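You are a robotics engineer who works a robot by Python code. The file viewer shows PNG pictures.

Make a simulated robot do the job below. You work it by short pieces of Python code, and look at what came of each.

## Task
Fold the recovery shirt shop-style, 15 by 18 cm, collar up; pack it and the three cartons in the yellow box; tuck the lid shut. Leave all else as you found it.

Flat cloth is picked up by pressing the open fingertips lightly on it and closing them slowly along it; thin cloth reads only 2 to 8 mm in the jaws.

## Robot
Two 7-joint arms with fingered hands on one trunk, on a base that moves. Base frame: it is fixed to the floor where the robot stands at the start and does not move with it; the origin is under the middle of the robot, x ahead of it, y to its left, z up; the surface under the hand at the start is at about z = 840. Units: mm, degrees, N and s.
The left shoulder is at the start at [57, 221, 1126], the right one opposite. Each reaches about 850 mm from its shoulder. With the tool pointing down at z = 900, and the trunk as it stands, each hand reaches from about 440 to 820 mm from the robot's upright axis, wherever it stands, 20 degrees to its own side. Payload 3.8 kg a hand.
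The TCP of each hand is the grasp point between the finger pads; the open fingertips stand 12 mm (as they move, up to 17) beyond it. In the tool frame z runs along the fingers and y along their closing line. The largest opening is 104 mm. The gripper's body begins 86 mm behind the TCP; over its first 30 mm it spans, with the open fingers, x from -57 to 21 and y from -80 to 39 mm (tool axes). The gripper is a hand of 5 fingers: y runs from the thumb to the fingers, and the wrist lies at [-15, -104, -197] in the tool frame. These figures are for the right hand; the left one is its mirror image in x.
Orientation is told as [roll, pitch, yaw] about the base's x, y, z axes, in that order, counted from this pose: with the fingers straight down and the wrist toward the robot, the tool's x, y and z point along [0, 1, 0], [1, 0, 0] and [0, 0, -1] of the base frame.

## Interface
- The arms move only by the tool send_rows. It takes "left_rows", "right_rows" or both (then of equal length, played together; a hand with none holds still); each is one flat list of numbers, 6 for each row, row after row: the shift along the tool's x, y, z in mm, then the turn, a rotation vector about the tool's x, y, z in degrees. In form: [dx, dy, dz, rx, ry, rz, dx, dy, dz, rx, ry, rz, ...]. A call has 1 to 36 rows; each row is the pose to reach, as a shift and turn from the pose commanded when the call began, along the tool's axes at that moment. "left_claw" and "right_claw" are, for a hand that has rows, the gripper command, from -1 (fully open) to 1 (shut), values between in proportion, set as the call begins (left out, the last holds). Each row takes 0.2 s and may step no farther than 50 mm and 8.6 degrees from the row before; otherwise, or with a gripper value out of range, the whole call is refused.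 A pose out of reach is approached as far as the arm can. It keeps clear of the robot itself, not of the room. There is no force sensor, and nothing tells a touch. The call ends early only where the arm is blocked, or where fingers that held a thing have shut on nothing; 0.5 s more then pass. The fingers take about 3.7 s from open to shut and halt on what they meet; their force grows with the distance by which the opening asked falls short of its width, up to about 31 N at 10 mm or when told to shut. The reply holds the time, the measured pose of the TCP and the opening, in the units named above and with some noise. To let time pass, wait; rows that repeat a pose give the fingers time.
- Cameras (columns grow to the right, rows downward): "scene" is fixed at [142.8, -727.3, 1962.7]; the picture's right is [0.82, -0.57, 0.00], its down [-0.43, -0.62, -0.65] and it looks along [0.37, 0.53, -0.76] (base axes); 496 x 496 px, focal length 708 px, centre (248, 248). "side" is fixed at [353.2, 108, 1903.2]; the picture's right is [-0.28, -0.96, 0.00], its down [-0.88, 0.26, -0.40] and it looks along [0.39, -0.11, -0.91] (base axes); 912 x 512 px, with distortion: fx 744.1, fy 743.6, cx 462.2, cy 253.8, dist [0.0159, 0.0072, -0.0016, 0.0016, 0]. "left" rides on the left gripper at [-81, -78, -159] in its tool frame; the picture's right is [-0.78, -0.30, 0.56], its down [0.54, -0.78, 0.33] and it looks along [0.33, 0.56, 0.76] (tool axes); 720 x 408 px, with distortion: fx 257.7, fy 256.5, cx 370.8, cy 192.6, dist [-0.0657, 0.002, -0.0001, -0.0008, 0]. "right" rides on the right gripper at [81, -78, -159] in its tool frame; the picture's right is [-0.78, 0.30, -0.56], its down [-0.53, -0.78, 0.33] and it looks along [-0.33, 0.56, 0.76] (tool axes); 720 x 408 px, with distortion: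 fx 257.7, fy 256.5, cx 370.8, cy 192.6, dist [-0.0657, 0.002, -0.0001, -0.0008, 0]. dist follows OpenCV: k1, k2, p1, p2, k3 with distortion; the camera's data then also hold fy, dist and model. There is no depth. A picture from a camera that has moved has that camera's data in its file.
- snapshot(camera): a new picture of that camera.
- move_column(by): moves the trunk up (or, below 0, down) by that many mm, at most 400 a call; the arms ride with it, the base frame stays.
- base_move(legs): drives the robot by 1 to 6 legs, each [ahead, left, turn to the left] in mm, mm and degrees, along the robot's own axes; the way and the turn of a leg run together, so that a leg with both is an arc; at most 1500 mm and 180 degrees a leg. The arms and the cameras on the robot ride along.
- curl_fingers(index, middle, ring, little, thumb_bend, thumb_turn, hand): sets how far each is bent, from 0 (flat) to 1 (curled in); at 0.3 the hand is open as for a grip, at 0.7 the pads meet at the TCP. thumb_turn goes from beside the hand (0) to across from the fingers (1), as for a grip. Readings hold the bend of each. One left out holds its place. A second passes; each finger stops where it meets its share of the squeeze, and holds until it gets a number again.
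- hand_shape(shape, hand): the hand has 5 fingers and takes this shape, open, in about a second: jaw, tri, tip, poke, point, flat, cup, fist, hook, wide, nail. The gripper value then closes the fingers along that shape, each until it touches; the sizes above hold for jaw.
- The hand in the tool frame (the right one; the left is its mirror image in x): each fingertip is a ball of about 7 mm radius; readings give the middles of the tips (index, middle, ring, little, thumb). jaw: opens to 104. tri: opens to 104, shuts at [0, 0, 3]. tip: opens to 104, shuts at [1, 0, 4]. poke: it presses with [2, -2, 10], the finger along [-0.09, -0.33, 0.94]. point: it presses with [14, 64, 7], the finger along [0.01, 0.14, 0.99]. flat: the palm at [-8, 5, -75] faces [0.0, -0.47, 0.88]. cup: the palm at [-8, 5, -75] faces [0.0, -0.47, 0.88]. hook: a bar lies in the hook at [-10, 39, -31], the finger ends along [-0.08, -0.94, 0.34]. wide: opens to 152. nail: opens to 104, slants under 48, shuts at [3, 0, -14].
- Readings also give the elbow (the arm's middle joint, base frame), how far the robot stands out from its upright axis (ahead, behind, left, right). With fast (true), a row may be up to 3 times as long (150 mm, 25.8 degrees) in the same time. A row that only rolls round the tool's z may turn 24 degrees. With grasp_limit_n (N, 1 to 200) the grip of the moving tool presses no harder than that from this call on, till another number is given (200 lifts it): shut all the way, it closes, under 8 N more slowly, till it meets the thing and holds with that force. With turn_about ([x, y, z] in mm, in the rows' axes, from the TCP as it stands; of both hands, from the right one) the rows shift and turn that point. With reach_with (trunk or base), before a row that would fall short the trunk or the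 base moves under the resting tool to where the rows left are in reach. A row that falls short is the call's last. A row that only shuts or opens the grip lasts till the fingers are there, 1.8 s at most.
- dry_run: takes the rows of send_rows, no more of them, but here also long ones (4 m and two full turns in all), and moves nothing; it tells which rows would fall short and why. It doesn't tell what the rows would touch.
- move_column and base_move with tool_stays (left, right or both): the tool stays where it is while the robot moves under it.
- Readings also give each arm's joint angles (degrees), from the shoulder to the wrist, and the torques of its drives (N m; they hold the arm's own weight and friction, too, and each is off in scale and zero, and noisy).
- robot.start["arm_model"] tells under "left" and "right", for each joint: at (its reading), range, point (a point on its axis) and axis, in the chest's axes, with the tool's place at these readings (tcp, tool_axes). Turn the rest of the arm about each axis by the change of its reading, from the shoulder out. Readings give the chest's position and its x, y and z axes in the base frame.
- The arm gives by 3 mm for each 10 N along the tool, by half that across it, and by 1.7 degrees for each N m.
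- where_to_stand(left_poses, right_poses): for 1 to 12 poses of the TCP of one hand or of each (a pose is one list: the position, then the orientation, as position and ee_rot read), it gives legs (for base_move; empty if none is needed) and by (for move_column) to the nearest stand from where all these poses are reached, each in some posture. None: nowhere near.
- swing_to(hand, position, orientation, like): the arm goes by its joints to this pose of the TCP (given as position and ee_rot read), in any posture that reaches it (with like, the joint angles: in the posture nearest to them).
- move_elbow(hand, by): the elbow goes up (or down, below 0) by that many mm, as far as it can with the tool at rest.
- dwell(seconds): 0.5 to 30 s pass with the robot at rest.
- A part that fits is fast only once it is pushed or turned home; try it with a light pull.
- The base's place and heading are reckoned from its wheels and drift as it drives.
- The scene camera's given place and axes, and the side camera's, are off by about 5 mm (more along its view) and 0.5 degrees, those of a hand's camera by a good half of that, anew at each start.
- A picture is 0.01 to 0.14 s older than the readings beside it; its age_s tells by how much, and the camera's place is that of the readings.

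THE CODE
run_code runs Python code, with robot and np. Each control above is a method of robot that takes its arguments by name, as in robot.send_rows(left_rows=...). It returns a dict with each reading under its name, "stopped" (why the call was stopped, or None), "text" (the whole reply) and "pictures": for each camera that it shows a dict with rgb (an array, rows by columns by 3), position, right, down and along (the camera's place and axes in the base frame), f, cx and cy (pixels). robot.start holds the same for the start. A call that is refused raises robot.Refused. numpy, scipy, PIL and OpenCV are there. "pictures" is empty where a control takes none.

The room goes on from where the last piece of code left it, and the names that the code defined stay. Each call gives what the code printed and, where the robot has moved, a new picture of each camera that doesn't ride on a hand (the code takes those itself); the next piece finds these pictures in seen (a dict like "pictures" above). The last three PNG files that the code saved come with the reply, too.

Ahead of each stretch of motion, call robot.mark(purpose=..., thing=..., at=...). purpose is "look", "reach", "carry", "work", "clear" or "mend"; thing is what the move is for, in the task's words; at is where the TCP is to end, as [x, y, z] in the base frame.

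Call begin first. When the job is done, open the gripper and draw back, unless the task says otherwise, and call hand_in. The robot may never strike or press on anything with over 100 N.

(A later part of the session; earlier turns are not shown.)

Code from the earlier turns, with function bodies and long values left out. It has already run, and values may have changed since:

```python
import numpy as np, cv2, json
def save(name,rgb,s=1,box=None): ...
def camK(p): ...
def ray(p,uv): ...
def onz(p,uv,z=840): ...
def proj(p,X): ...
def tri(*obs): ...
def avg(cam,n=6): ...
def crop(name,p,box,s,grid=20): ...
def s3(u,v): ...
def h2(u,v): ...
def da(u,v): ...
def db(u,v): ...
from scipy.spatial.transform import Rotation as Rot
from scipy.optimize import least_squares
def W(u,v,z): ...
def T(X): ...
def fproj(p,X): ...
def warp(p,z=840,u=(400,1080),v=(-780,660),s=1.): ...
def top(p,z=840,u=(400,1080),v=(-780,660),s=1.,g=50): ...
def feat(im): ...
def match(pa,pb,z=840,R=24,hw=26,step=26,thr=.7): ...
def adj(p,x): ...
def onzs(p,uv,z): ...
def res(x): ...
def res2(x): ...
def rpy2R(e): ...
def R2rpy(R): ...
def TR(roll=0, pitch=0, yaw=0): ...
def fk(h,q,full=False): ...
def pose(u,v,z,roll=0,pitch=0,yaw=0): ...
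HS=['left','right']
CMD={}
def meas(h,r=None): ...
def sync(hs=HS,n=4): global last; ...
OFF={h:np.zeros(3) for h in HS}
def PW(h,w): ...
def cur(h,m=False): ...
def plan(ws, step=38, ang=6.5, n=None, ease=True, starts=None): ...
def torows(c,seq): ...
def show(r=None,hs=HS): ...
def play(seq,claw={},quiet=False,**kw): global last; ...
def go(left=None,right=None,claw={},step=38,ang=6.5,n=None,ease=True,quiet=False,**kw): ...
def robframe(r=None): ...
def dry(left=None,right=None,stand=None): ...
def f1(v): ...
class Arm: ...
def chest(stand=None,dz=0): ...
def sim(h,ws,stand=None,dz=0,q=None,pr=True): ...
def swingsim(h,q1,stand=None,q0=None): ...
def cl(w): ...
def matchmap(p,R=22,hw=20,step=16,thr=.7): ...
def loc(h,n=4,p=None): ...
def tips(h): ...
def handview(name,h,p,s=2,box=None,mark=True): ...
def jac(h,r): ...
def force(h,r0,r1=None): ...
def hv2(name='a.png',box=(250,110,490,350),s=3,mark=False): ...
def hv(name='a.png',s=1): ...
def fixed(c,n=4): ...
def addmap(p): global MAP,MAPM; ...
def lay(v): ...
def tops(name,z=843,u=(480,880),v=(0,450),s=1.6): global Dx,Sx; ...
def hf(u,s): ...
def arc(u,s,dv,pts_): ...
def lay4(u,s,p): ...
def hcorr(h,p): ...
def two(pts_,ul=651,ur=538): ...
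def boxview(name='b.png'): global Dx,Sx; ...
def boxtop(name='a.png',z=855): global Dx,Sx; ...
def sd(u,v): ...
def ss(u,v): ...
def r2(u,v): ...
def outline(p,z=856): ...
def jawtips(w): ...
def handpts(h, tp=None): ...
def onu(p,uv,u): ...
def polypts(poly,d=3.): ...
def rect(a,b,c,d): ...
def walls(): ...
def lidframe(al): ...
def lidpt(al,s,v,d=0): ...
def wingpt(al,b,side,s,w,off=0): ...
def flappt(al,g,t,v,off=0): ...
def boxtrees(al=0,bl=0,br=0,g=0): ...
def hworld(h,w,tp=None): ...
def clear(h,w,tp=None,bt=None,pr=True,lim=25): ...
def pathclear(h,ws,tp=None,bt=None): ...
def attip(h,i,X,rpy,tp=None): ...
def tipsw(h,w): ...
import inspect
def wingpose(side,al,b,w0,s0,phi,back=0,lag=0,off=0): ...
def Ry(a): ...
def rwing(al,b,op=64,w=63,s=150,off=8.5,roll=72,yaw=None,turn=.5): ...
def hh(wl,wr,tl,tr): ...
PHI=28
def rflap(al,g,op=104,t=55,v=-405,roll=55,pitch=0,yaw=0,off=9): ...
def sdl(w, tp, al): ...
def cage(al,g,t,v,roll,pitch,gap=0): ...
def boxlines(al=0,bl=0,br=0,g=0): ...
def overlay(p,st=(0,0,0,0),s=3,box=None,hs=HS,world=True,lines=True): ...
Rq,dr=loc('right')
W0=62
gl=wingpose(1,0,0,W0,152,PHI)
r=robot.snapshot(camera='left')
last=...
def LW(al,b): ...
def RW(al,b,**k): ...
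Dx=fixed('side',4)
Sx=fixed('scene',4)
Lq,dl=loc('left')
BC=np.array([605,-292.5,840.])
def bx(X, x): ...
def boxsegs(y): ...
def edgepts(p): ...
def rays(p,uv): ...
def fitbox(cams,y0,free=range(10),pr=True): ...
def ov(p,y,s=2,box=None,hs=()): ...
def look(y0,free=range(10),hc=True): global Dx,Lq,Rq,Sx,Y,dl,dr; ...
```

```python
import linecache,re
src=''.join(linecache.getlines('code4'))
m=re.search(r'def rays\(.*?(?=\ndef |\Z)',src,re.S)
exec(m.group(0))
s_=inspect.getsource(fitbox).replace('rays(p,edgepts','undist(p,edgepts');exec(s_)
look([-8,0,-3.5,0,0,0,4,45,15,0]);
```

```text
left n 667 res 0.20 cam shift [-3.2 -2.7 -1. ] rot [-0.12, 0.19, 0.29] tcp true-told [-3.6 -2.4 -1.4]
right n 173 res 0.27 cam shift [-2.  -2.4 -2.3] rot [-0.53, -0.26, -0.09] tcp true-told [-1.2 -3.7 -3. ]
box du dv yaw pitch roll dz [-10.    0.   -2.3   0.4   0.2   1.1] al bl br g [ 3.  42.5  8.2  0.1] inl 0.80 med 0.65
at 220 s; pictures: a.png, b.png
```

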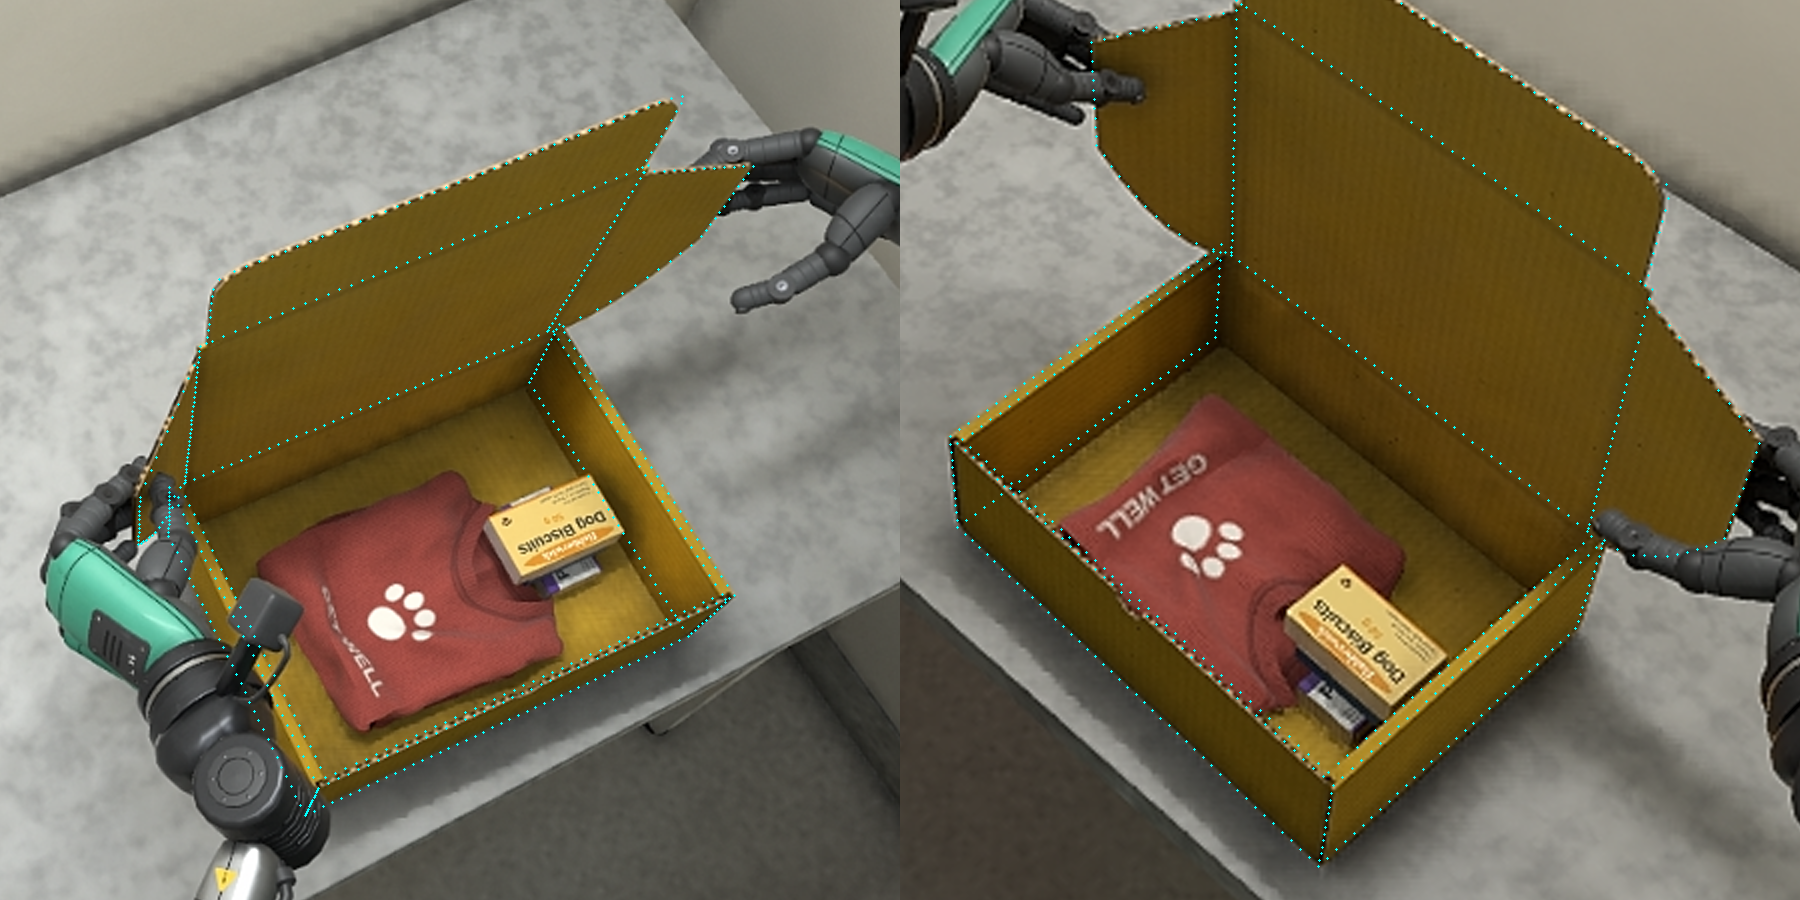

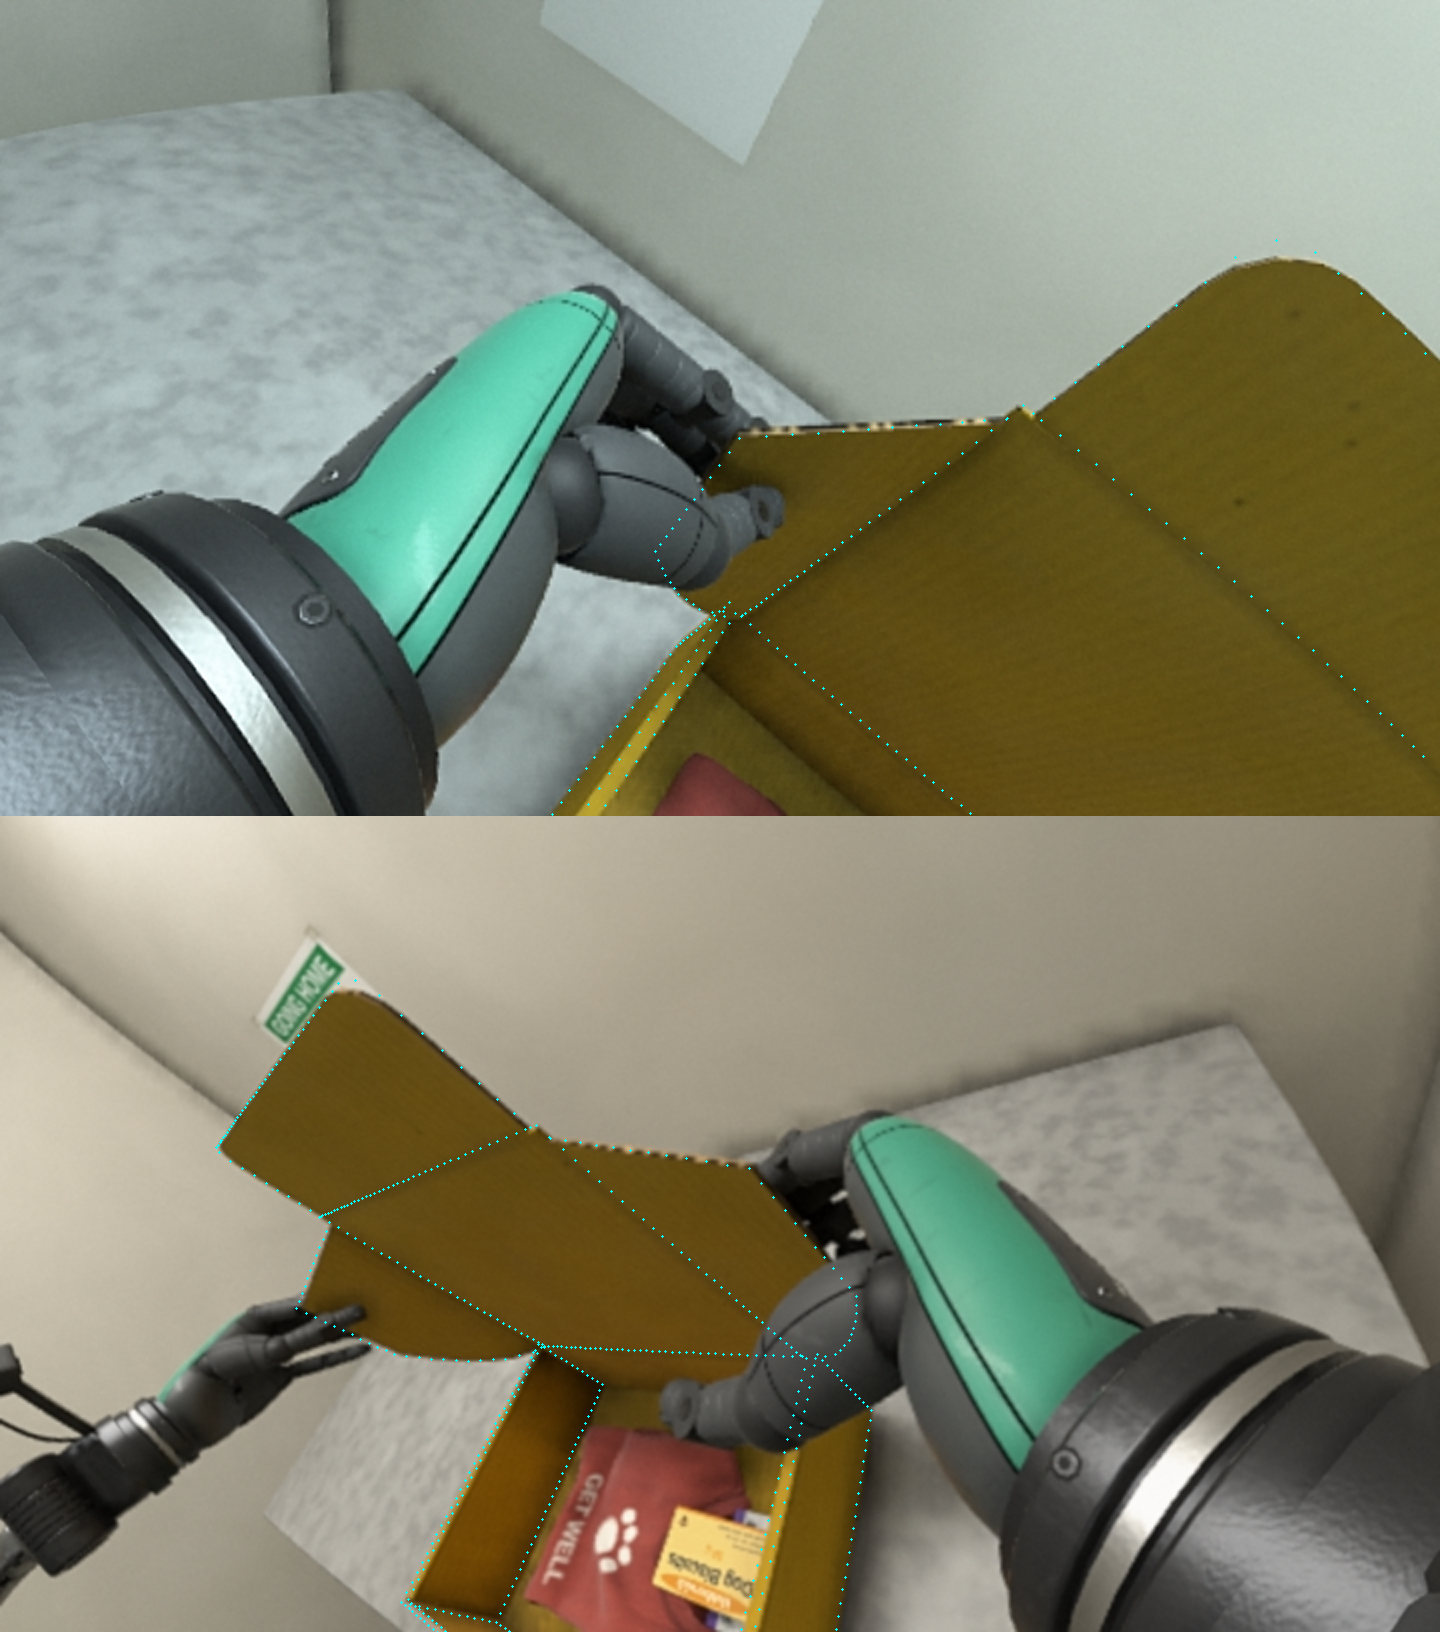

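```python
def B2W(w,y):
    y=np.r_[y[:3],0,0,0];R=Rot.from_euler('z',y[2],degrees=True).as_matrix()@rpy2R(w[3:]);return list(bx(w[:3],y))+list(R2rpy(R))
def W2B(w,y):
    Rz=Rot.from_euler('z',y[2],degrees=True).as_matrix();X=(np.array(w[:3])-BC-[y[0],y[1],0])@Rz+BC
    return list(X)+list(R2rpy(Rz.T@rpy2R(w[3:])))
def inwing(h,y,side):
    X=np.array(W2B(cur(h,True),y)[:3]);al,b=y[6],y[7 if side>0 else 8];a=np.array
    o=wingpt(al,b,side,a(0.),a(0.));ew=wingpt(al,b,side,a(0.),a(1.))-o;es=wingpt(al,b,side,a(1.),a(0.))-o;ey=wingpt(al,b,side,a(0.),a(0.),1)-o
    return np.round([(X-o)@ew,(X-o)@es,(X-o)@ey],1)
OFF['left']=-dl;OFF['right']=-dr
print('left w,s,off',inwing('left',Y,1),'right',inwing('right',Y,-1))
gR=B2W(wingpose(-1,Y[6],8,62,152,28),Y);print(np.round(gR,1),np.round(cur('right'),1))
S=[(2,55,20),(1,62,35),(0,68,48),(0,72,58)]
wl=[B2W(wingpose(1,a,b,62,152,28),Y) for a,b,c in S];wr=[B2W(wingpose(-1,a,c,62,152,28),Y) for a,b,c in S]
sim('right',[gR]+wr);sim('left',wl);print(hh(wl[-1],wr[-1],jawtips(3),jawtips(3)))
print(dry(left=wl+[B2W(wingpose(1,a,b,62,152,28),Y) for a,b in [(0,95),(15,95),(33,93)]]))
```

```text
left w,s,off [ 61.4 151.8   8.3] right [ 64.7 148.9 -26.3]
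[ 683.6 -504.  1086.3   62.4   -3.   -10.3] [ 657.6 -502.4 1080.2   70.     0.    -3.5]
[ 684 -504 1086   62   -3  -10] e0 m59(j4) [ 67  48 -36  85  87 -48  48] elb [ 253 -742 1036] wr [ 546 -660 1162]
[ 674 -501 1086   63   -2  -22] e0 m46(j4) [ 61  49 -32  98  63 -48  75] elb [ 238 -748 1019] wr [ 507 -625 1163]
[ 662 -493 1086   63   -1  -37] e0 m35(j4) [ 54  41 -25 109  35 -63  96] elb [ 242 -721  982] wr [ 470 -570 1165]
[ 655 -483 1087   62    0  -50] e0 m30(j4) [ 51  28 -22 114  13 -79 102] elb [ 258 -665  948] wr [ 450 -515 1169]
[ 649 -474 1087   62    0  -60] e0 m28(j6) [ 48  13 -19 115  -8 -87 100] elb [ 265 -593  920] wr [ 441 -470 1169]
[ 660 -113 1085  -64   -1   53] e0 m30(j4) [ 64  53 -42 114  23 -67 124] elb [ 233  127 1033] wr [ 453  -84 1159]
[ 658 -119 1086  -63    0   60] e0 m30(j4) [ 51  31 -23 114   6 -82 110] elb [256  43 951] wr [ 451 -116 1163]
[ 658 -125 1087  -62    0   66] e0 m28(j6) [ 48  14 -16 113 -10 -87 100] elb [265 -35 920] wr [ 453 -143 1168]
[ 656 -129 1087  -62    0   70] e0 m27(j6) [ 47   5 -14 112 -21 -88  97] elb [265 -77 912] wr [ 454 -162 1168]
(222, 'wrist', 'wrist')
every row is in reach
left fingertips at the last pose, as now bent (base frame): [[602.0, -36.0, 1039.0], [603.0, -34.0, 1019.0], [602.0, -32.0, 1003.0], [591.0, -39.0, 987.0], [604.0, -47.0, 1031.0]]
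at 220 s; pictures: scene, side
```

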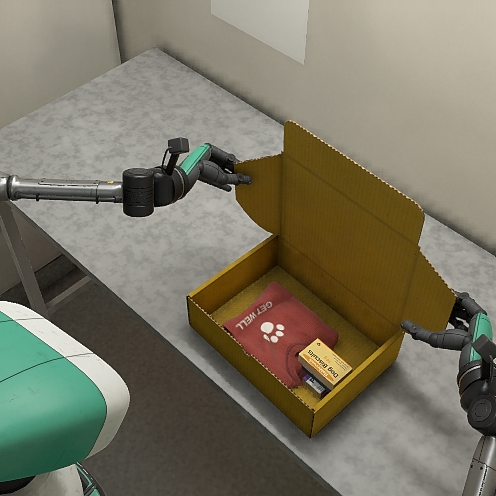

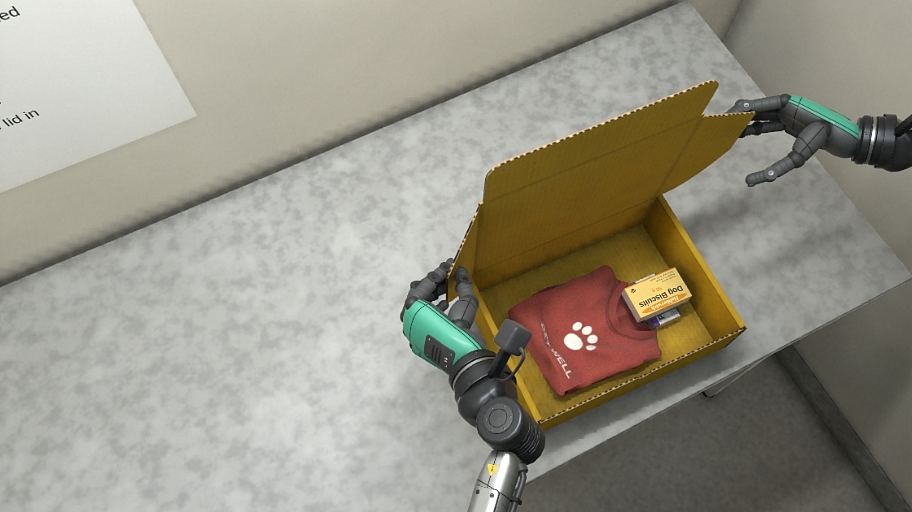

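```python
gR=B2W(wingpose(-1,Y[6],8,62,152,28,off=4),Y)
robot.mark(purpose='reach',thing='right wing of the lid',at=list(map(float,W(*gR[:3]))))
go(right=[gR],claw={'right':1},n=10,ease=False,grasp_limit_n=20)
look(Y);print(last['right_fingertips'])
print('left w,s,off',inwing('left',Y,1),'right',inwing('right',Y,-1))
```

```text
right at [ 686.4 -504.7 1087.4   62.3   -2.9  -10.3] err [-1.1  0.   0.9] w 39.0 q [77.6, 53.5, -52.5, 83.8, 96.6, -40.3, 47.6] elb [ 248.2 -759.2 1072. ]
left n 678 res 0.20 cam shift [-3.2 -2.7 -0.5] rot [-0.14, 0.21, 0.26] tcp true-told [-3.7 -2.5 -1. ]
right n 166 res 0.29 cam shift [-3.1 -2.3 -2.2] rot [-0.51, -0.26, -0.04] tcp true-told [-2.4 -3.7 -2.5]
box du dv yaw pitch roll dz [-4.7 -2.9 -0.3 -0.1  0.1  0.4] al bl br g [ 1.5 40.7  4.6 -0.6] inl 0.72 med 0.89
[[6.0, 38.2, 3.7], [-10.2, 39.2, 4.4], [-27.1, 38.2, 0.2], [-43.4, 33.5, -12.5], [-0.4, -13.7, 2.9]]
left w,s,off [ 63.3 151.2   5.4] right [ 63.9 153.1 -17.2]
at 225 s; pictures: scene, side, a.png, b.png
```

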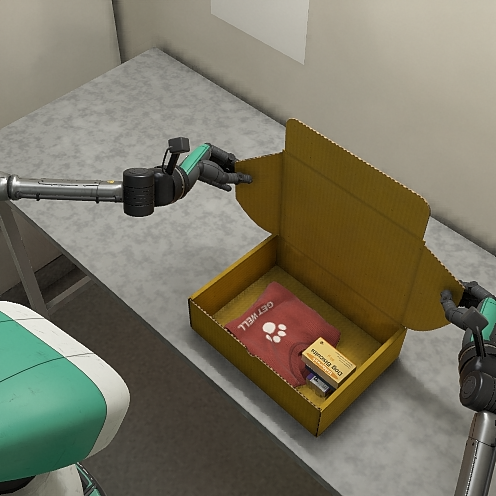

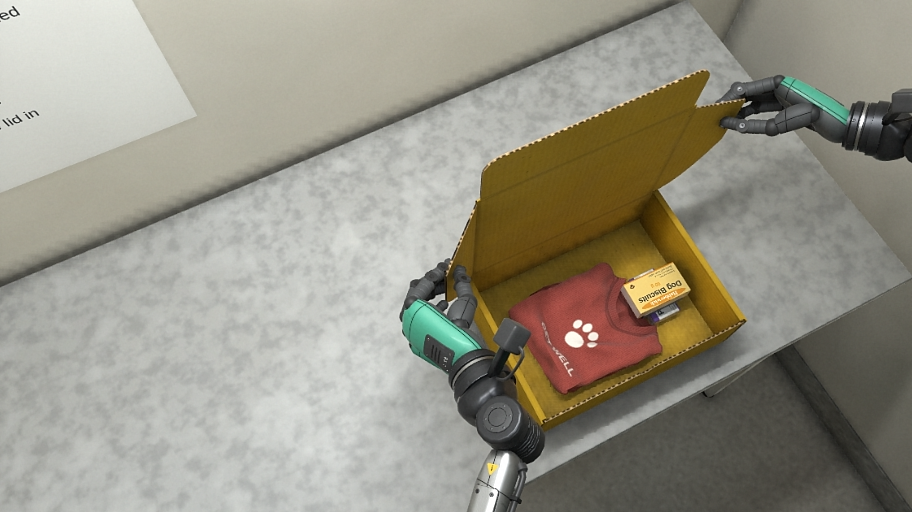

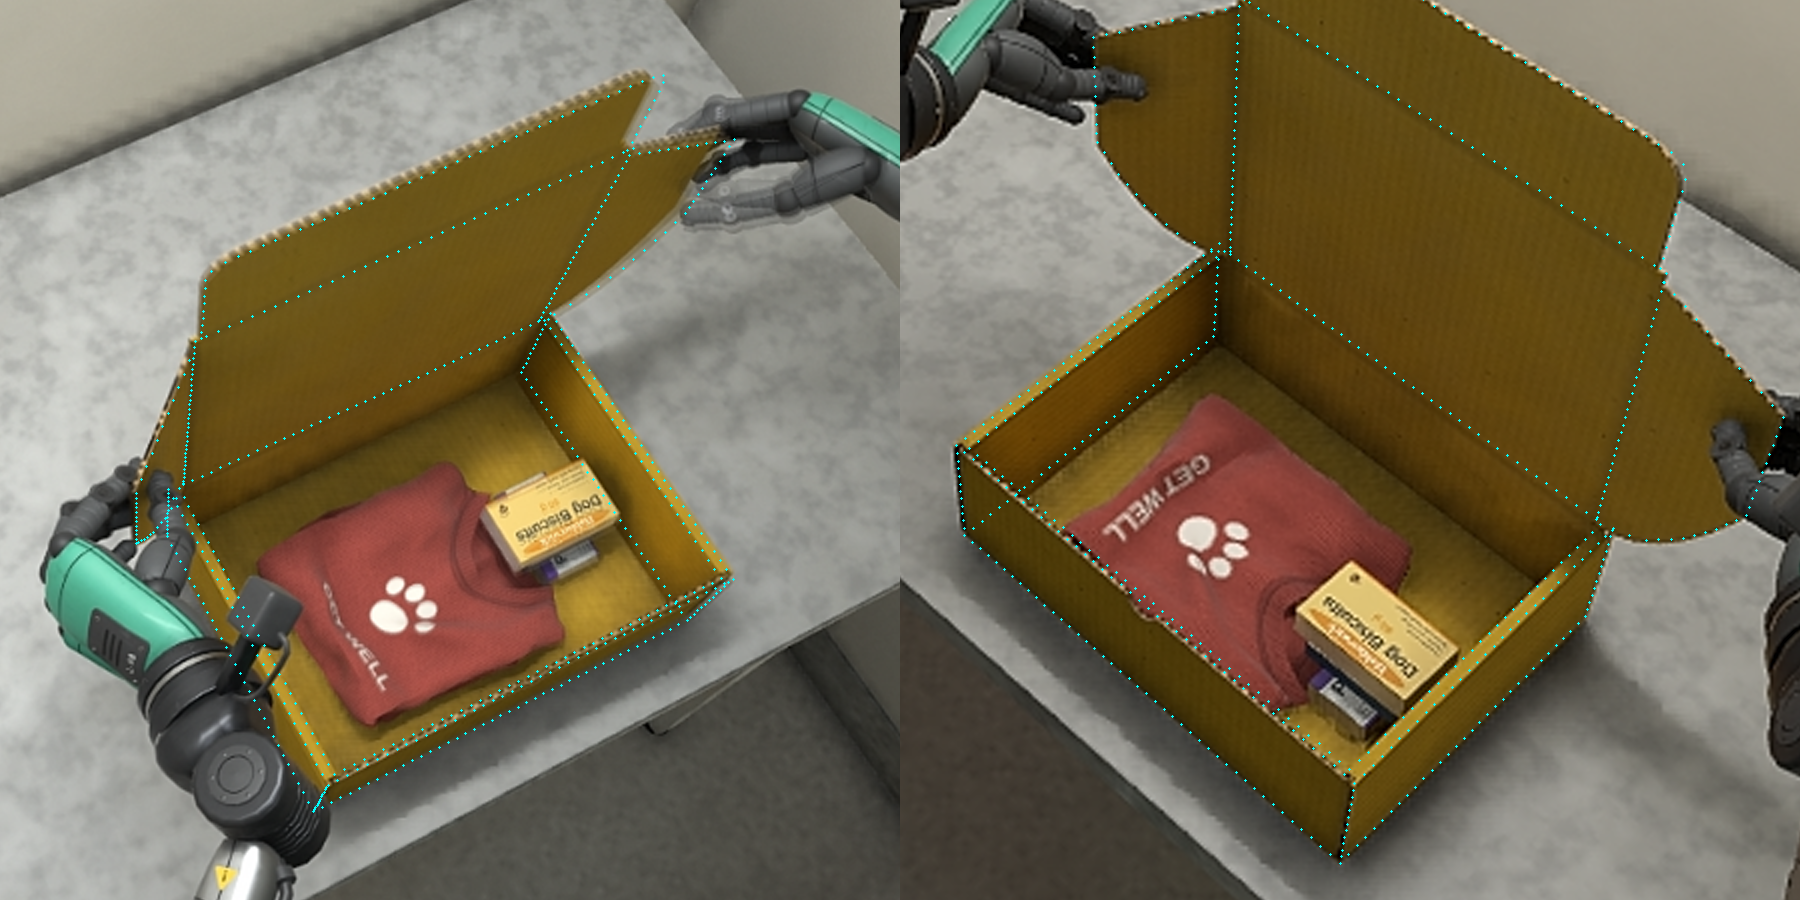

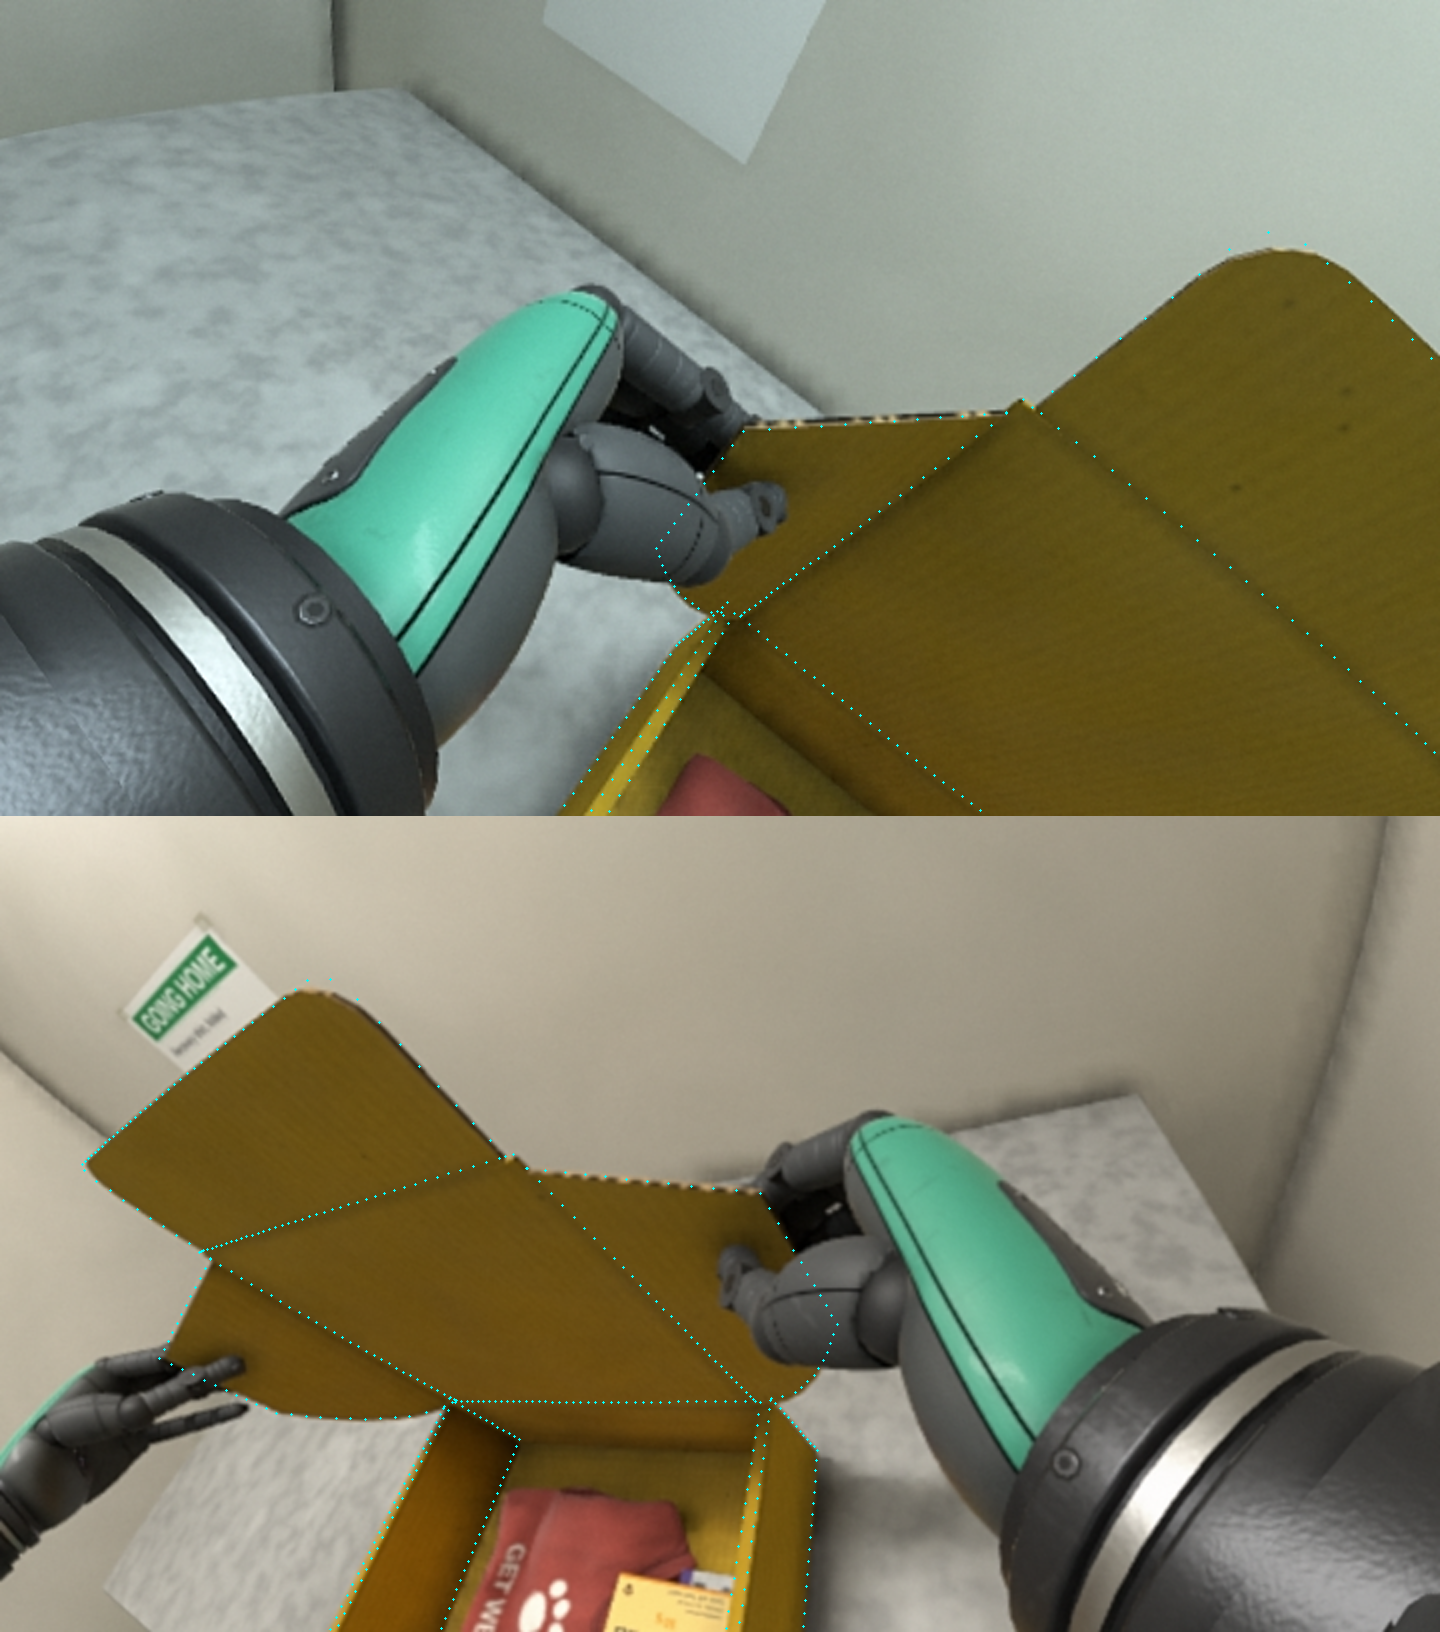

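```python
def livetips():
    t=robot.dry_run(left_rows=[0]*6,right_rows=[0]*6)['text'];o={}
    for h in HS:
        a=np.array(eval(re.search(h+r' fingertips at the last pose, as now bent \(base frame\): (\[\[.*?\]\])',t).group(1)))
        p,R=CMD[h];o[h]=(a-p)@R;print(h,np.round(o[h]).astype(int).tolist())
    return o
lt=livetips()
look(Y);OFF['left']=-dl;OFF['right']=-dr
print('left w,s,off',inwing('left',Y,1),'right',inwing('right',Y,-1))
```

```text
left [[-7, 3, 3], [9, 4, 4], [26, 7, -3], [42, 2, -13], [-1, -9, 2]]
right [[7, 24, 2], [-10, 26, 2], [-27, 31, 0], [-43, 28, -12], [3, 11, -5]]
left n 672 res 0.22 cam shift [-3.1 -2.7 -0.7] rot [-0.13, 0.2, 0.27] tcp true-told [-3.6 -2.4 -1.1]
right n 163 res 0.31 cam shift [-3.2 -2.4 -2.4] rot [-0.49, -0.29, -0.04] tcp true-told [-2.5 -3.6 -2.6]
box du dv yaw pitch roll dz [-6.  -3.  -0.4 -0.2  0.1  0.1] al bl br g [ 1.1 40.7  4.3 -0.3] inl 0.82 med 0.64
left w,s,off [ 63.6 151.1   5.1] right [ 63.6 153.3 -18.2]
at 225 s; pictures: scene, side, a.png, b.png
```

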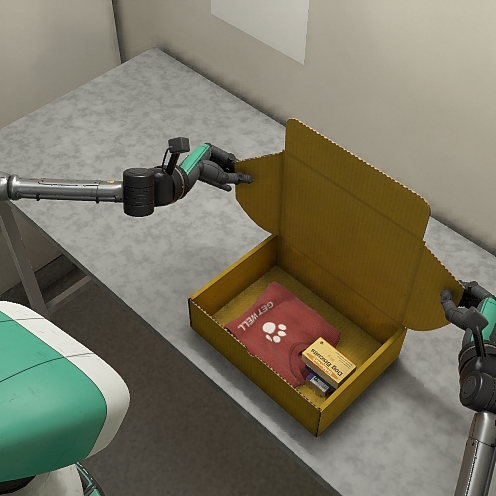

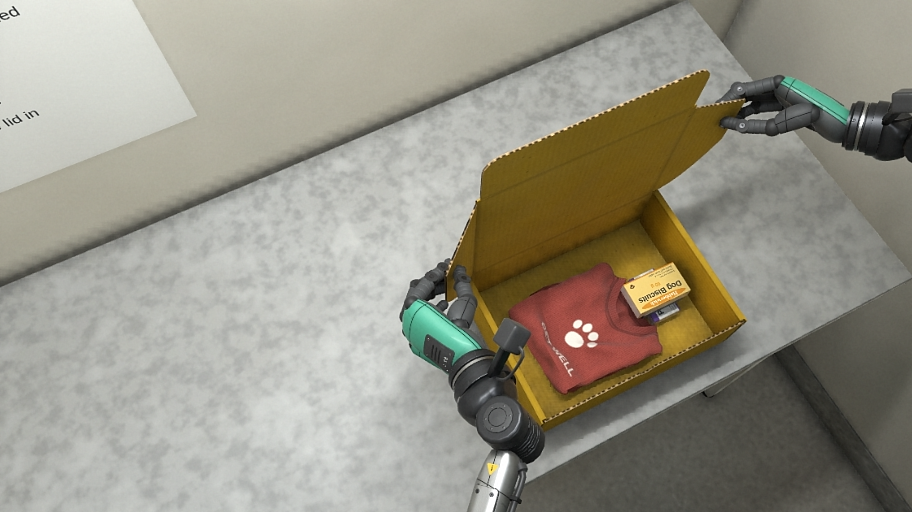

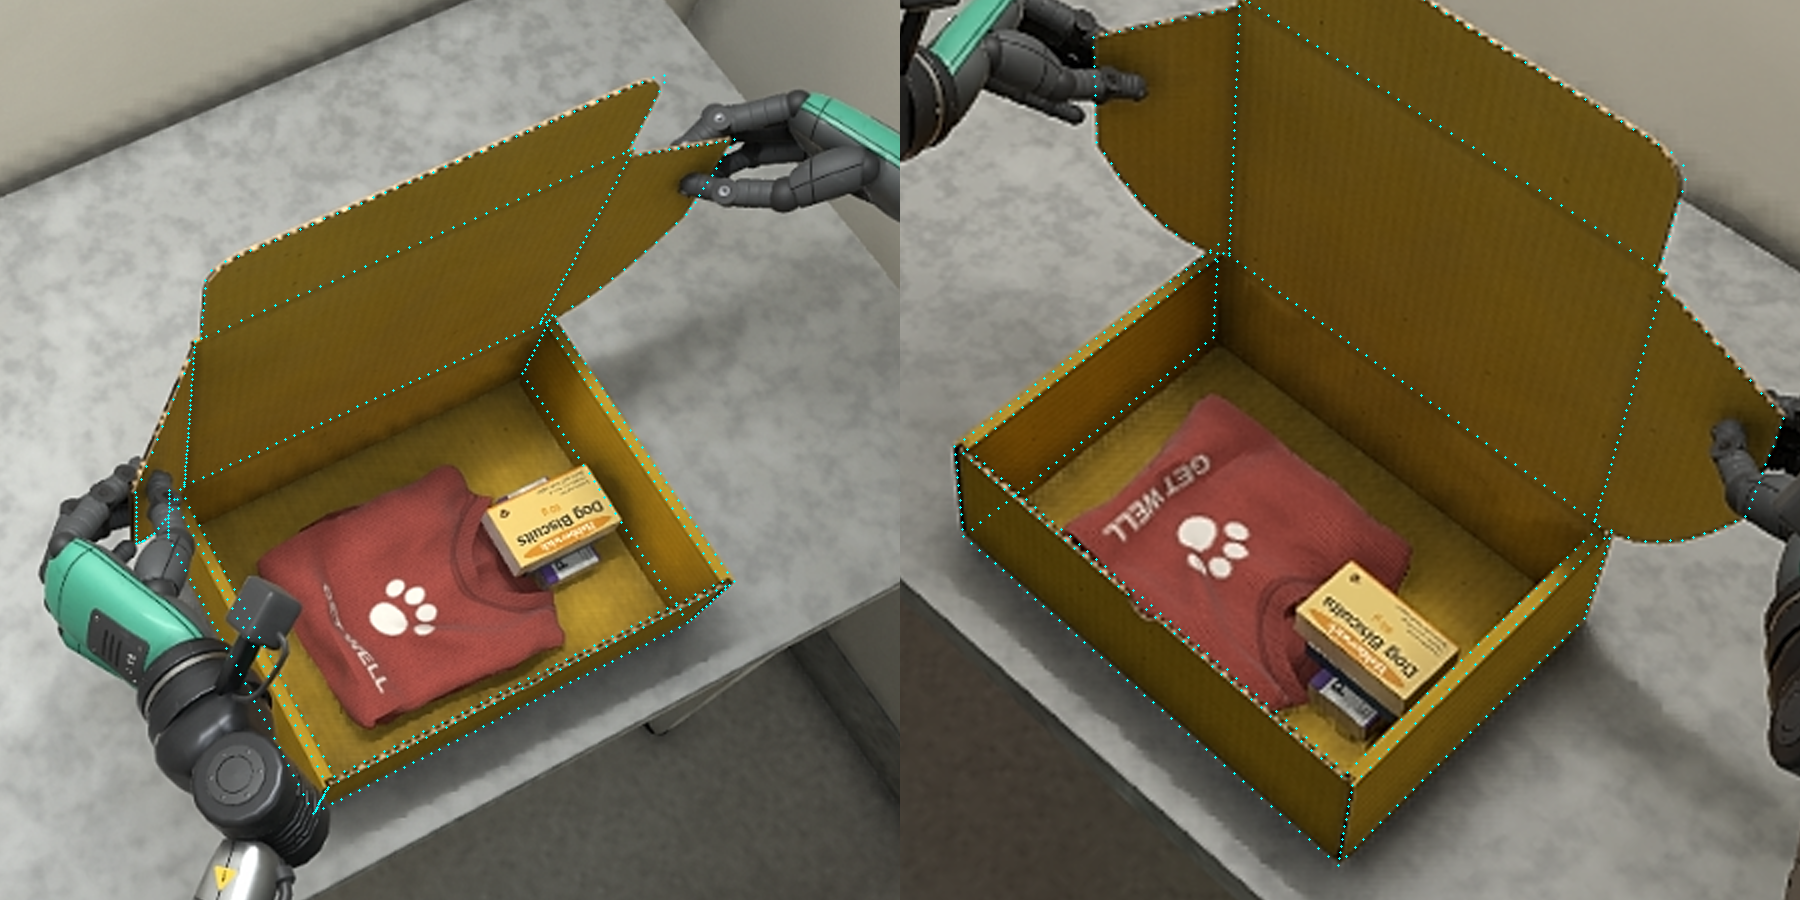

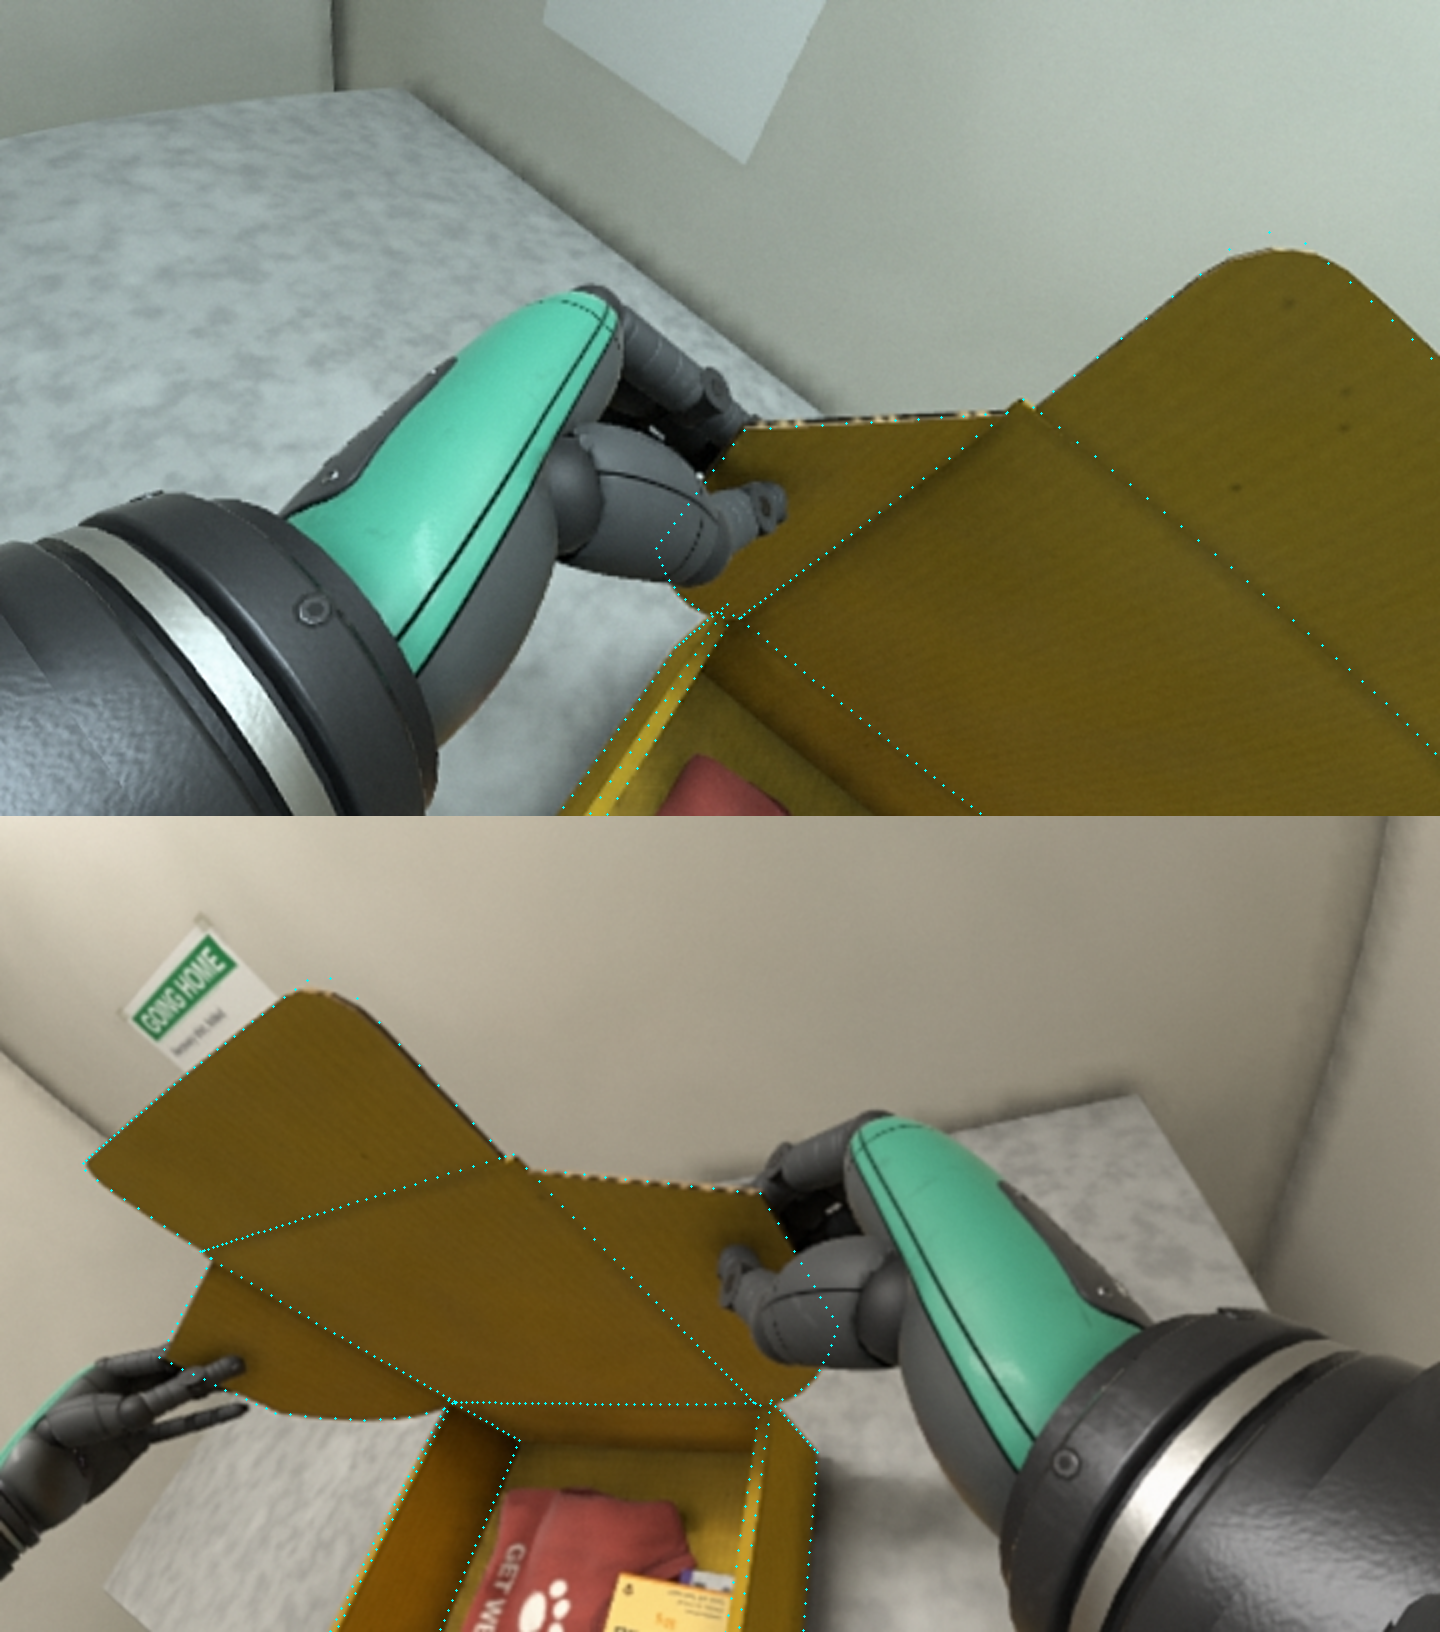

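```python
PIN={'left':np.array([0,-5.,0]),'right':np.array([0,18.2,0])};WS={'left':(63.6,151),'right':(63.6,153.2)}
def GP(h,al,b,lag,y=None):
    w=wingpose(1 if h=='left' else -1,al,b,*WS[h],28,lag=lag);w[:3]=np.array(w[:3])-rpy2R(w[3:])@PIN[h]
    return B2W(w,Y if y is None else y)
print(np.round(GP('left',Y[6],Y[7],-9),1),np.round(cur('left'),1));print(np.round(GP('right',Y[6],Y[8],-6),1),np.round(cur('right'),1))
S=[(1,43,14,-11),(1,48,28,-13),(1,55,43,-11),(1,62,58,-7)]
wl=[GP('left',a,b,-7) for a,b,c,l in S];wr=[GP('right',a,c,l) for a,b,c,l in S]
print(hh(wl[-1],wr[-1],jawtips(3),jawtips(3)),dry(left=wl,right=wr)[:60])
robot.mark(purpose='work',thing='side wings of the lid',at=list(map(float,W(*wr[-1][:3]))))
go(left=wl,right=wr,ang=6)
y0=Y.copy();y0[7:9]=60,56
look(y0);OFF['left']=-dl;OFF['right']=-dr
print('left w,s,off',inwing('left',Y,1),'right',inwing('right',Y,-1));print(last['left_fingertips'],last['right_fingertips'])
```

```text
[ 673.   -97.5 1085.3  -62.8   -0.7   49.3] [ 674.9  -97.8 1082.9  -62.    -0.    50. ]
[ 685.5 -502.8 1087.8   62.2   -1.   -10.8] [ 686.4 -504.7 1086.9   62.4   -3.   -10.3]
(207, 'wrist', 'wrist') every row is in reach
left fingertips at the last pose, as n
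left at [ 655.1 -113.7 1086.   -62.8   -0.8   68.5] err [-1.8  1.1  0.9] w 0.0 q [119.7, 53.3, -106.8, 113.8, 31.1, -76.6, 162.6] elb [ 254.   121.1 1186. ]
right at [ 645.6 -460.6 1088.7   63.3   -0.6  -65.4] err [-1.4 -1.1  1.6] w 11.4 q [81.1, 42.0, -63.0, 113.9, 14.8, -90.2, 143.0] elb [ 290.  -714.1 1064.9]
left n 671 res 0.24 cam shift [-5.  -0.9 -0.4] rot [-0.07, -0.18, 0.2] tcp true-told [-4.7 -0.6 -0.1]
right n 31 res 0.13 cam shift [-5.4 -3.4 -0.6] rot [-0.08, -0.12, 0.04] tcp true-told [-5.1 -3.5 -0.3]
box du dv yaw pitch roll dz [-14.6   9.2  -1.8  -0.7   0.3   0.9] al bl br g [-1.2 69.4 48.   0. ] inl 0.74 med 0.78
left w,s,off [ 64.2 150.8   4.4] right [ 63.2 154.8 -17.8]
[[-5.2, 3.6, 4.3], [7.4, 3.6, 3.6], [26.7, 6.1, -2.2], [43.2, 1.9, -11.8], [-0.4, -7.6, 3.0]] [[5.8, 24.5, 4.3], [-11.1, 27.2, 2.3], [-27.5, 30.2, 0.5], [-43.9, 24.6, -12.3], [1.5, 14.6, -2.1]]
at 228 s; pictures: scene, side, a.png, b.png
```

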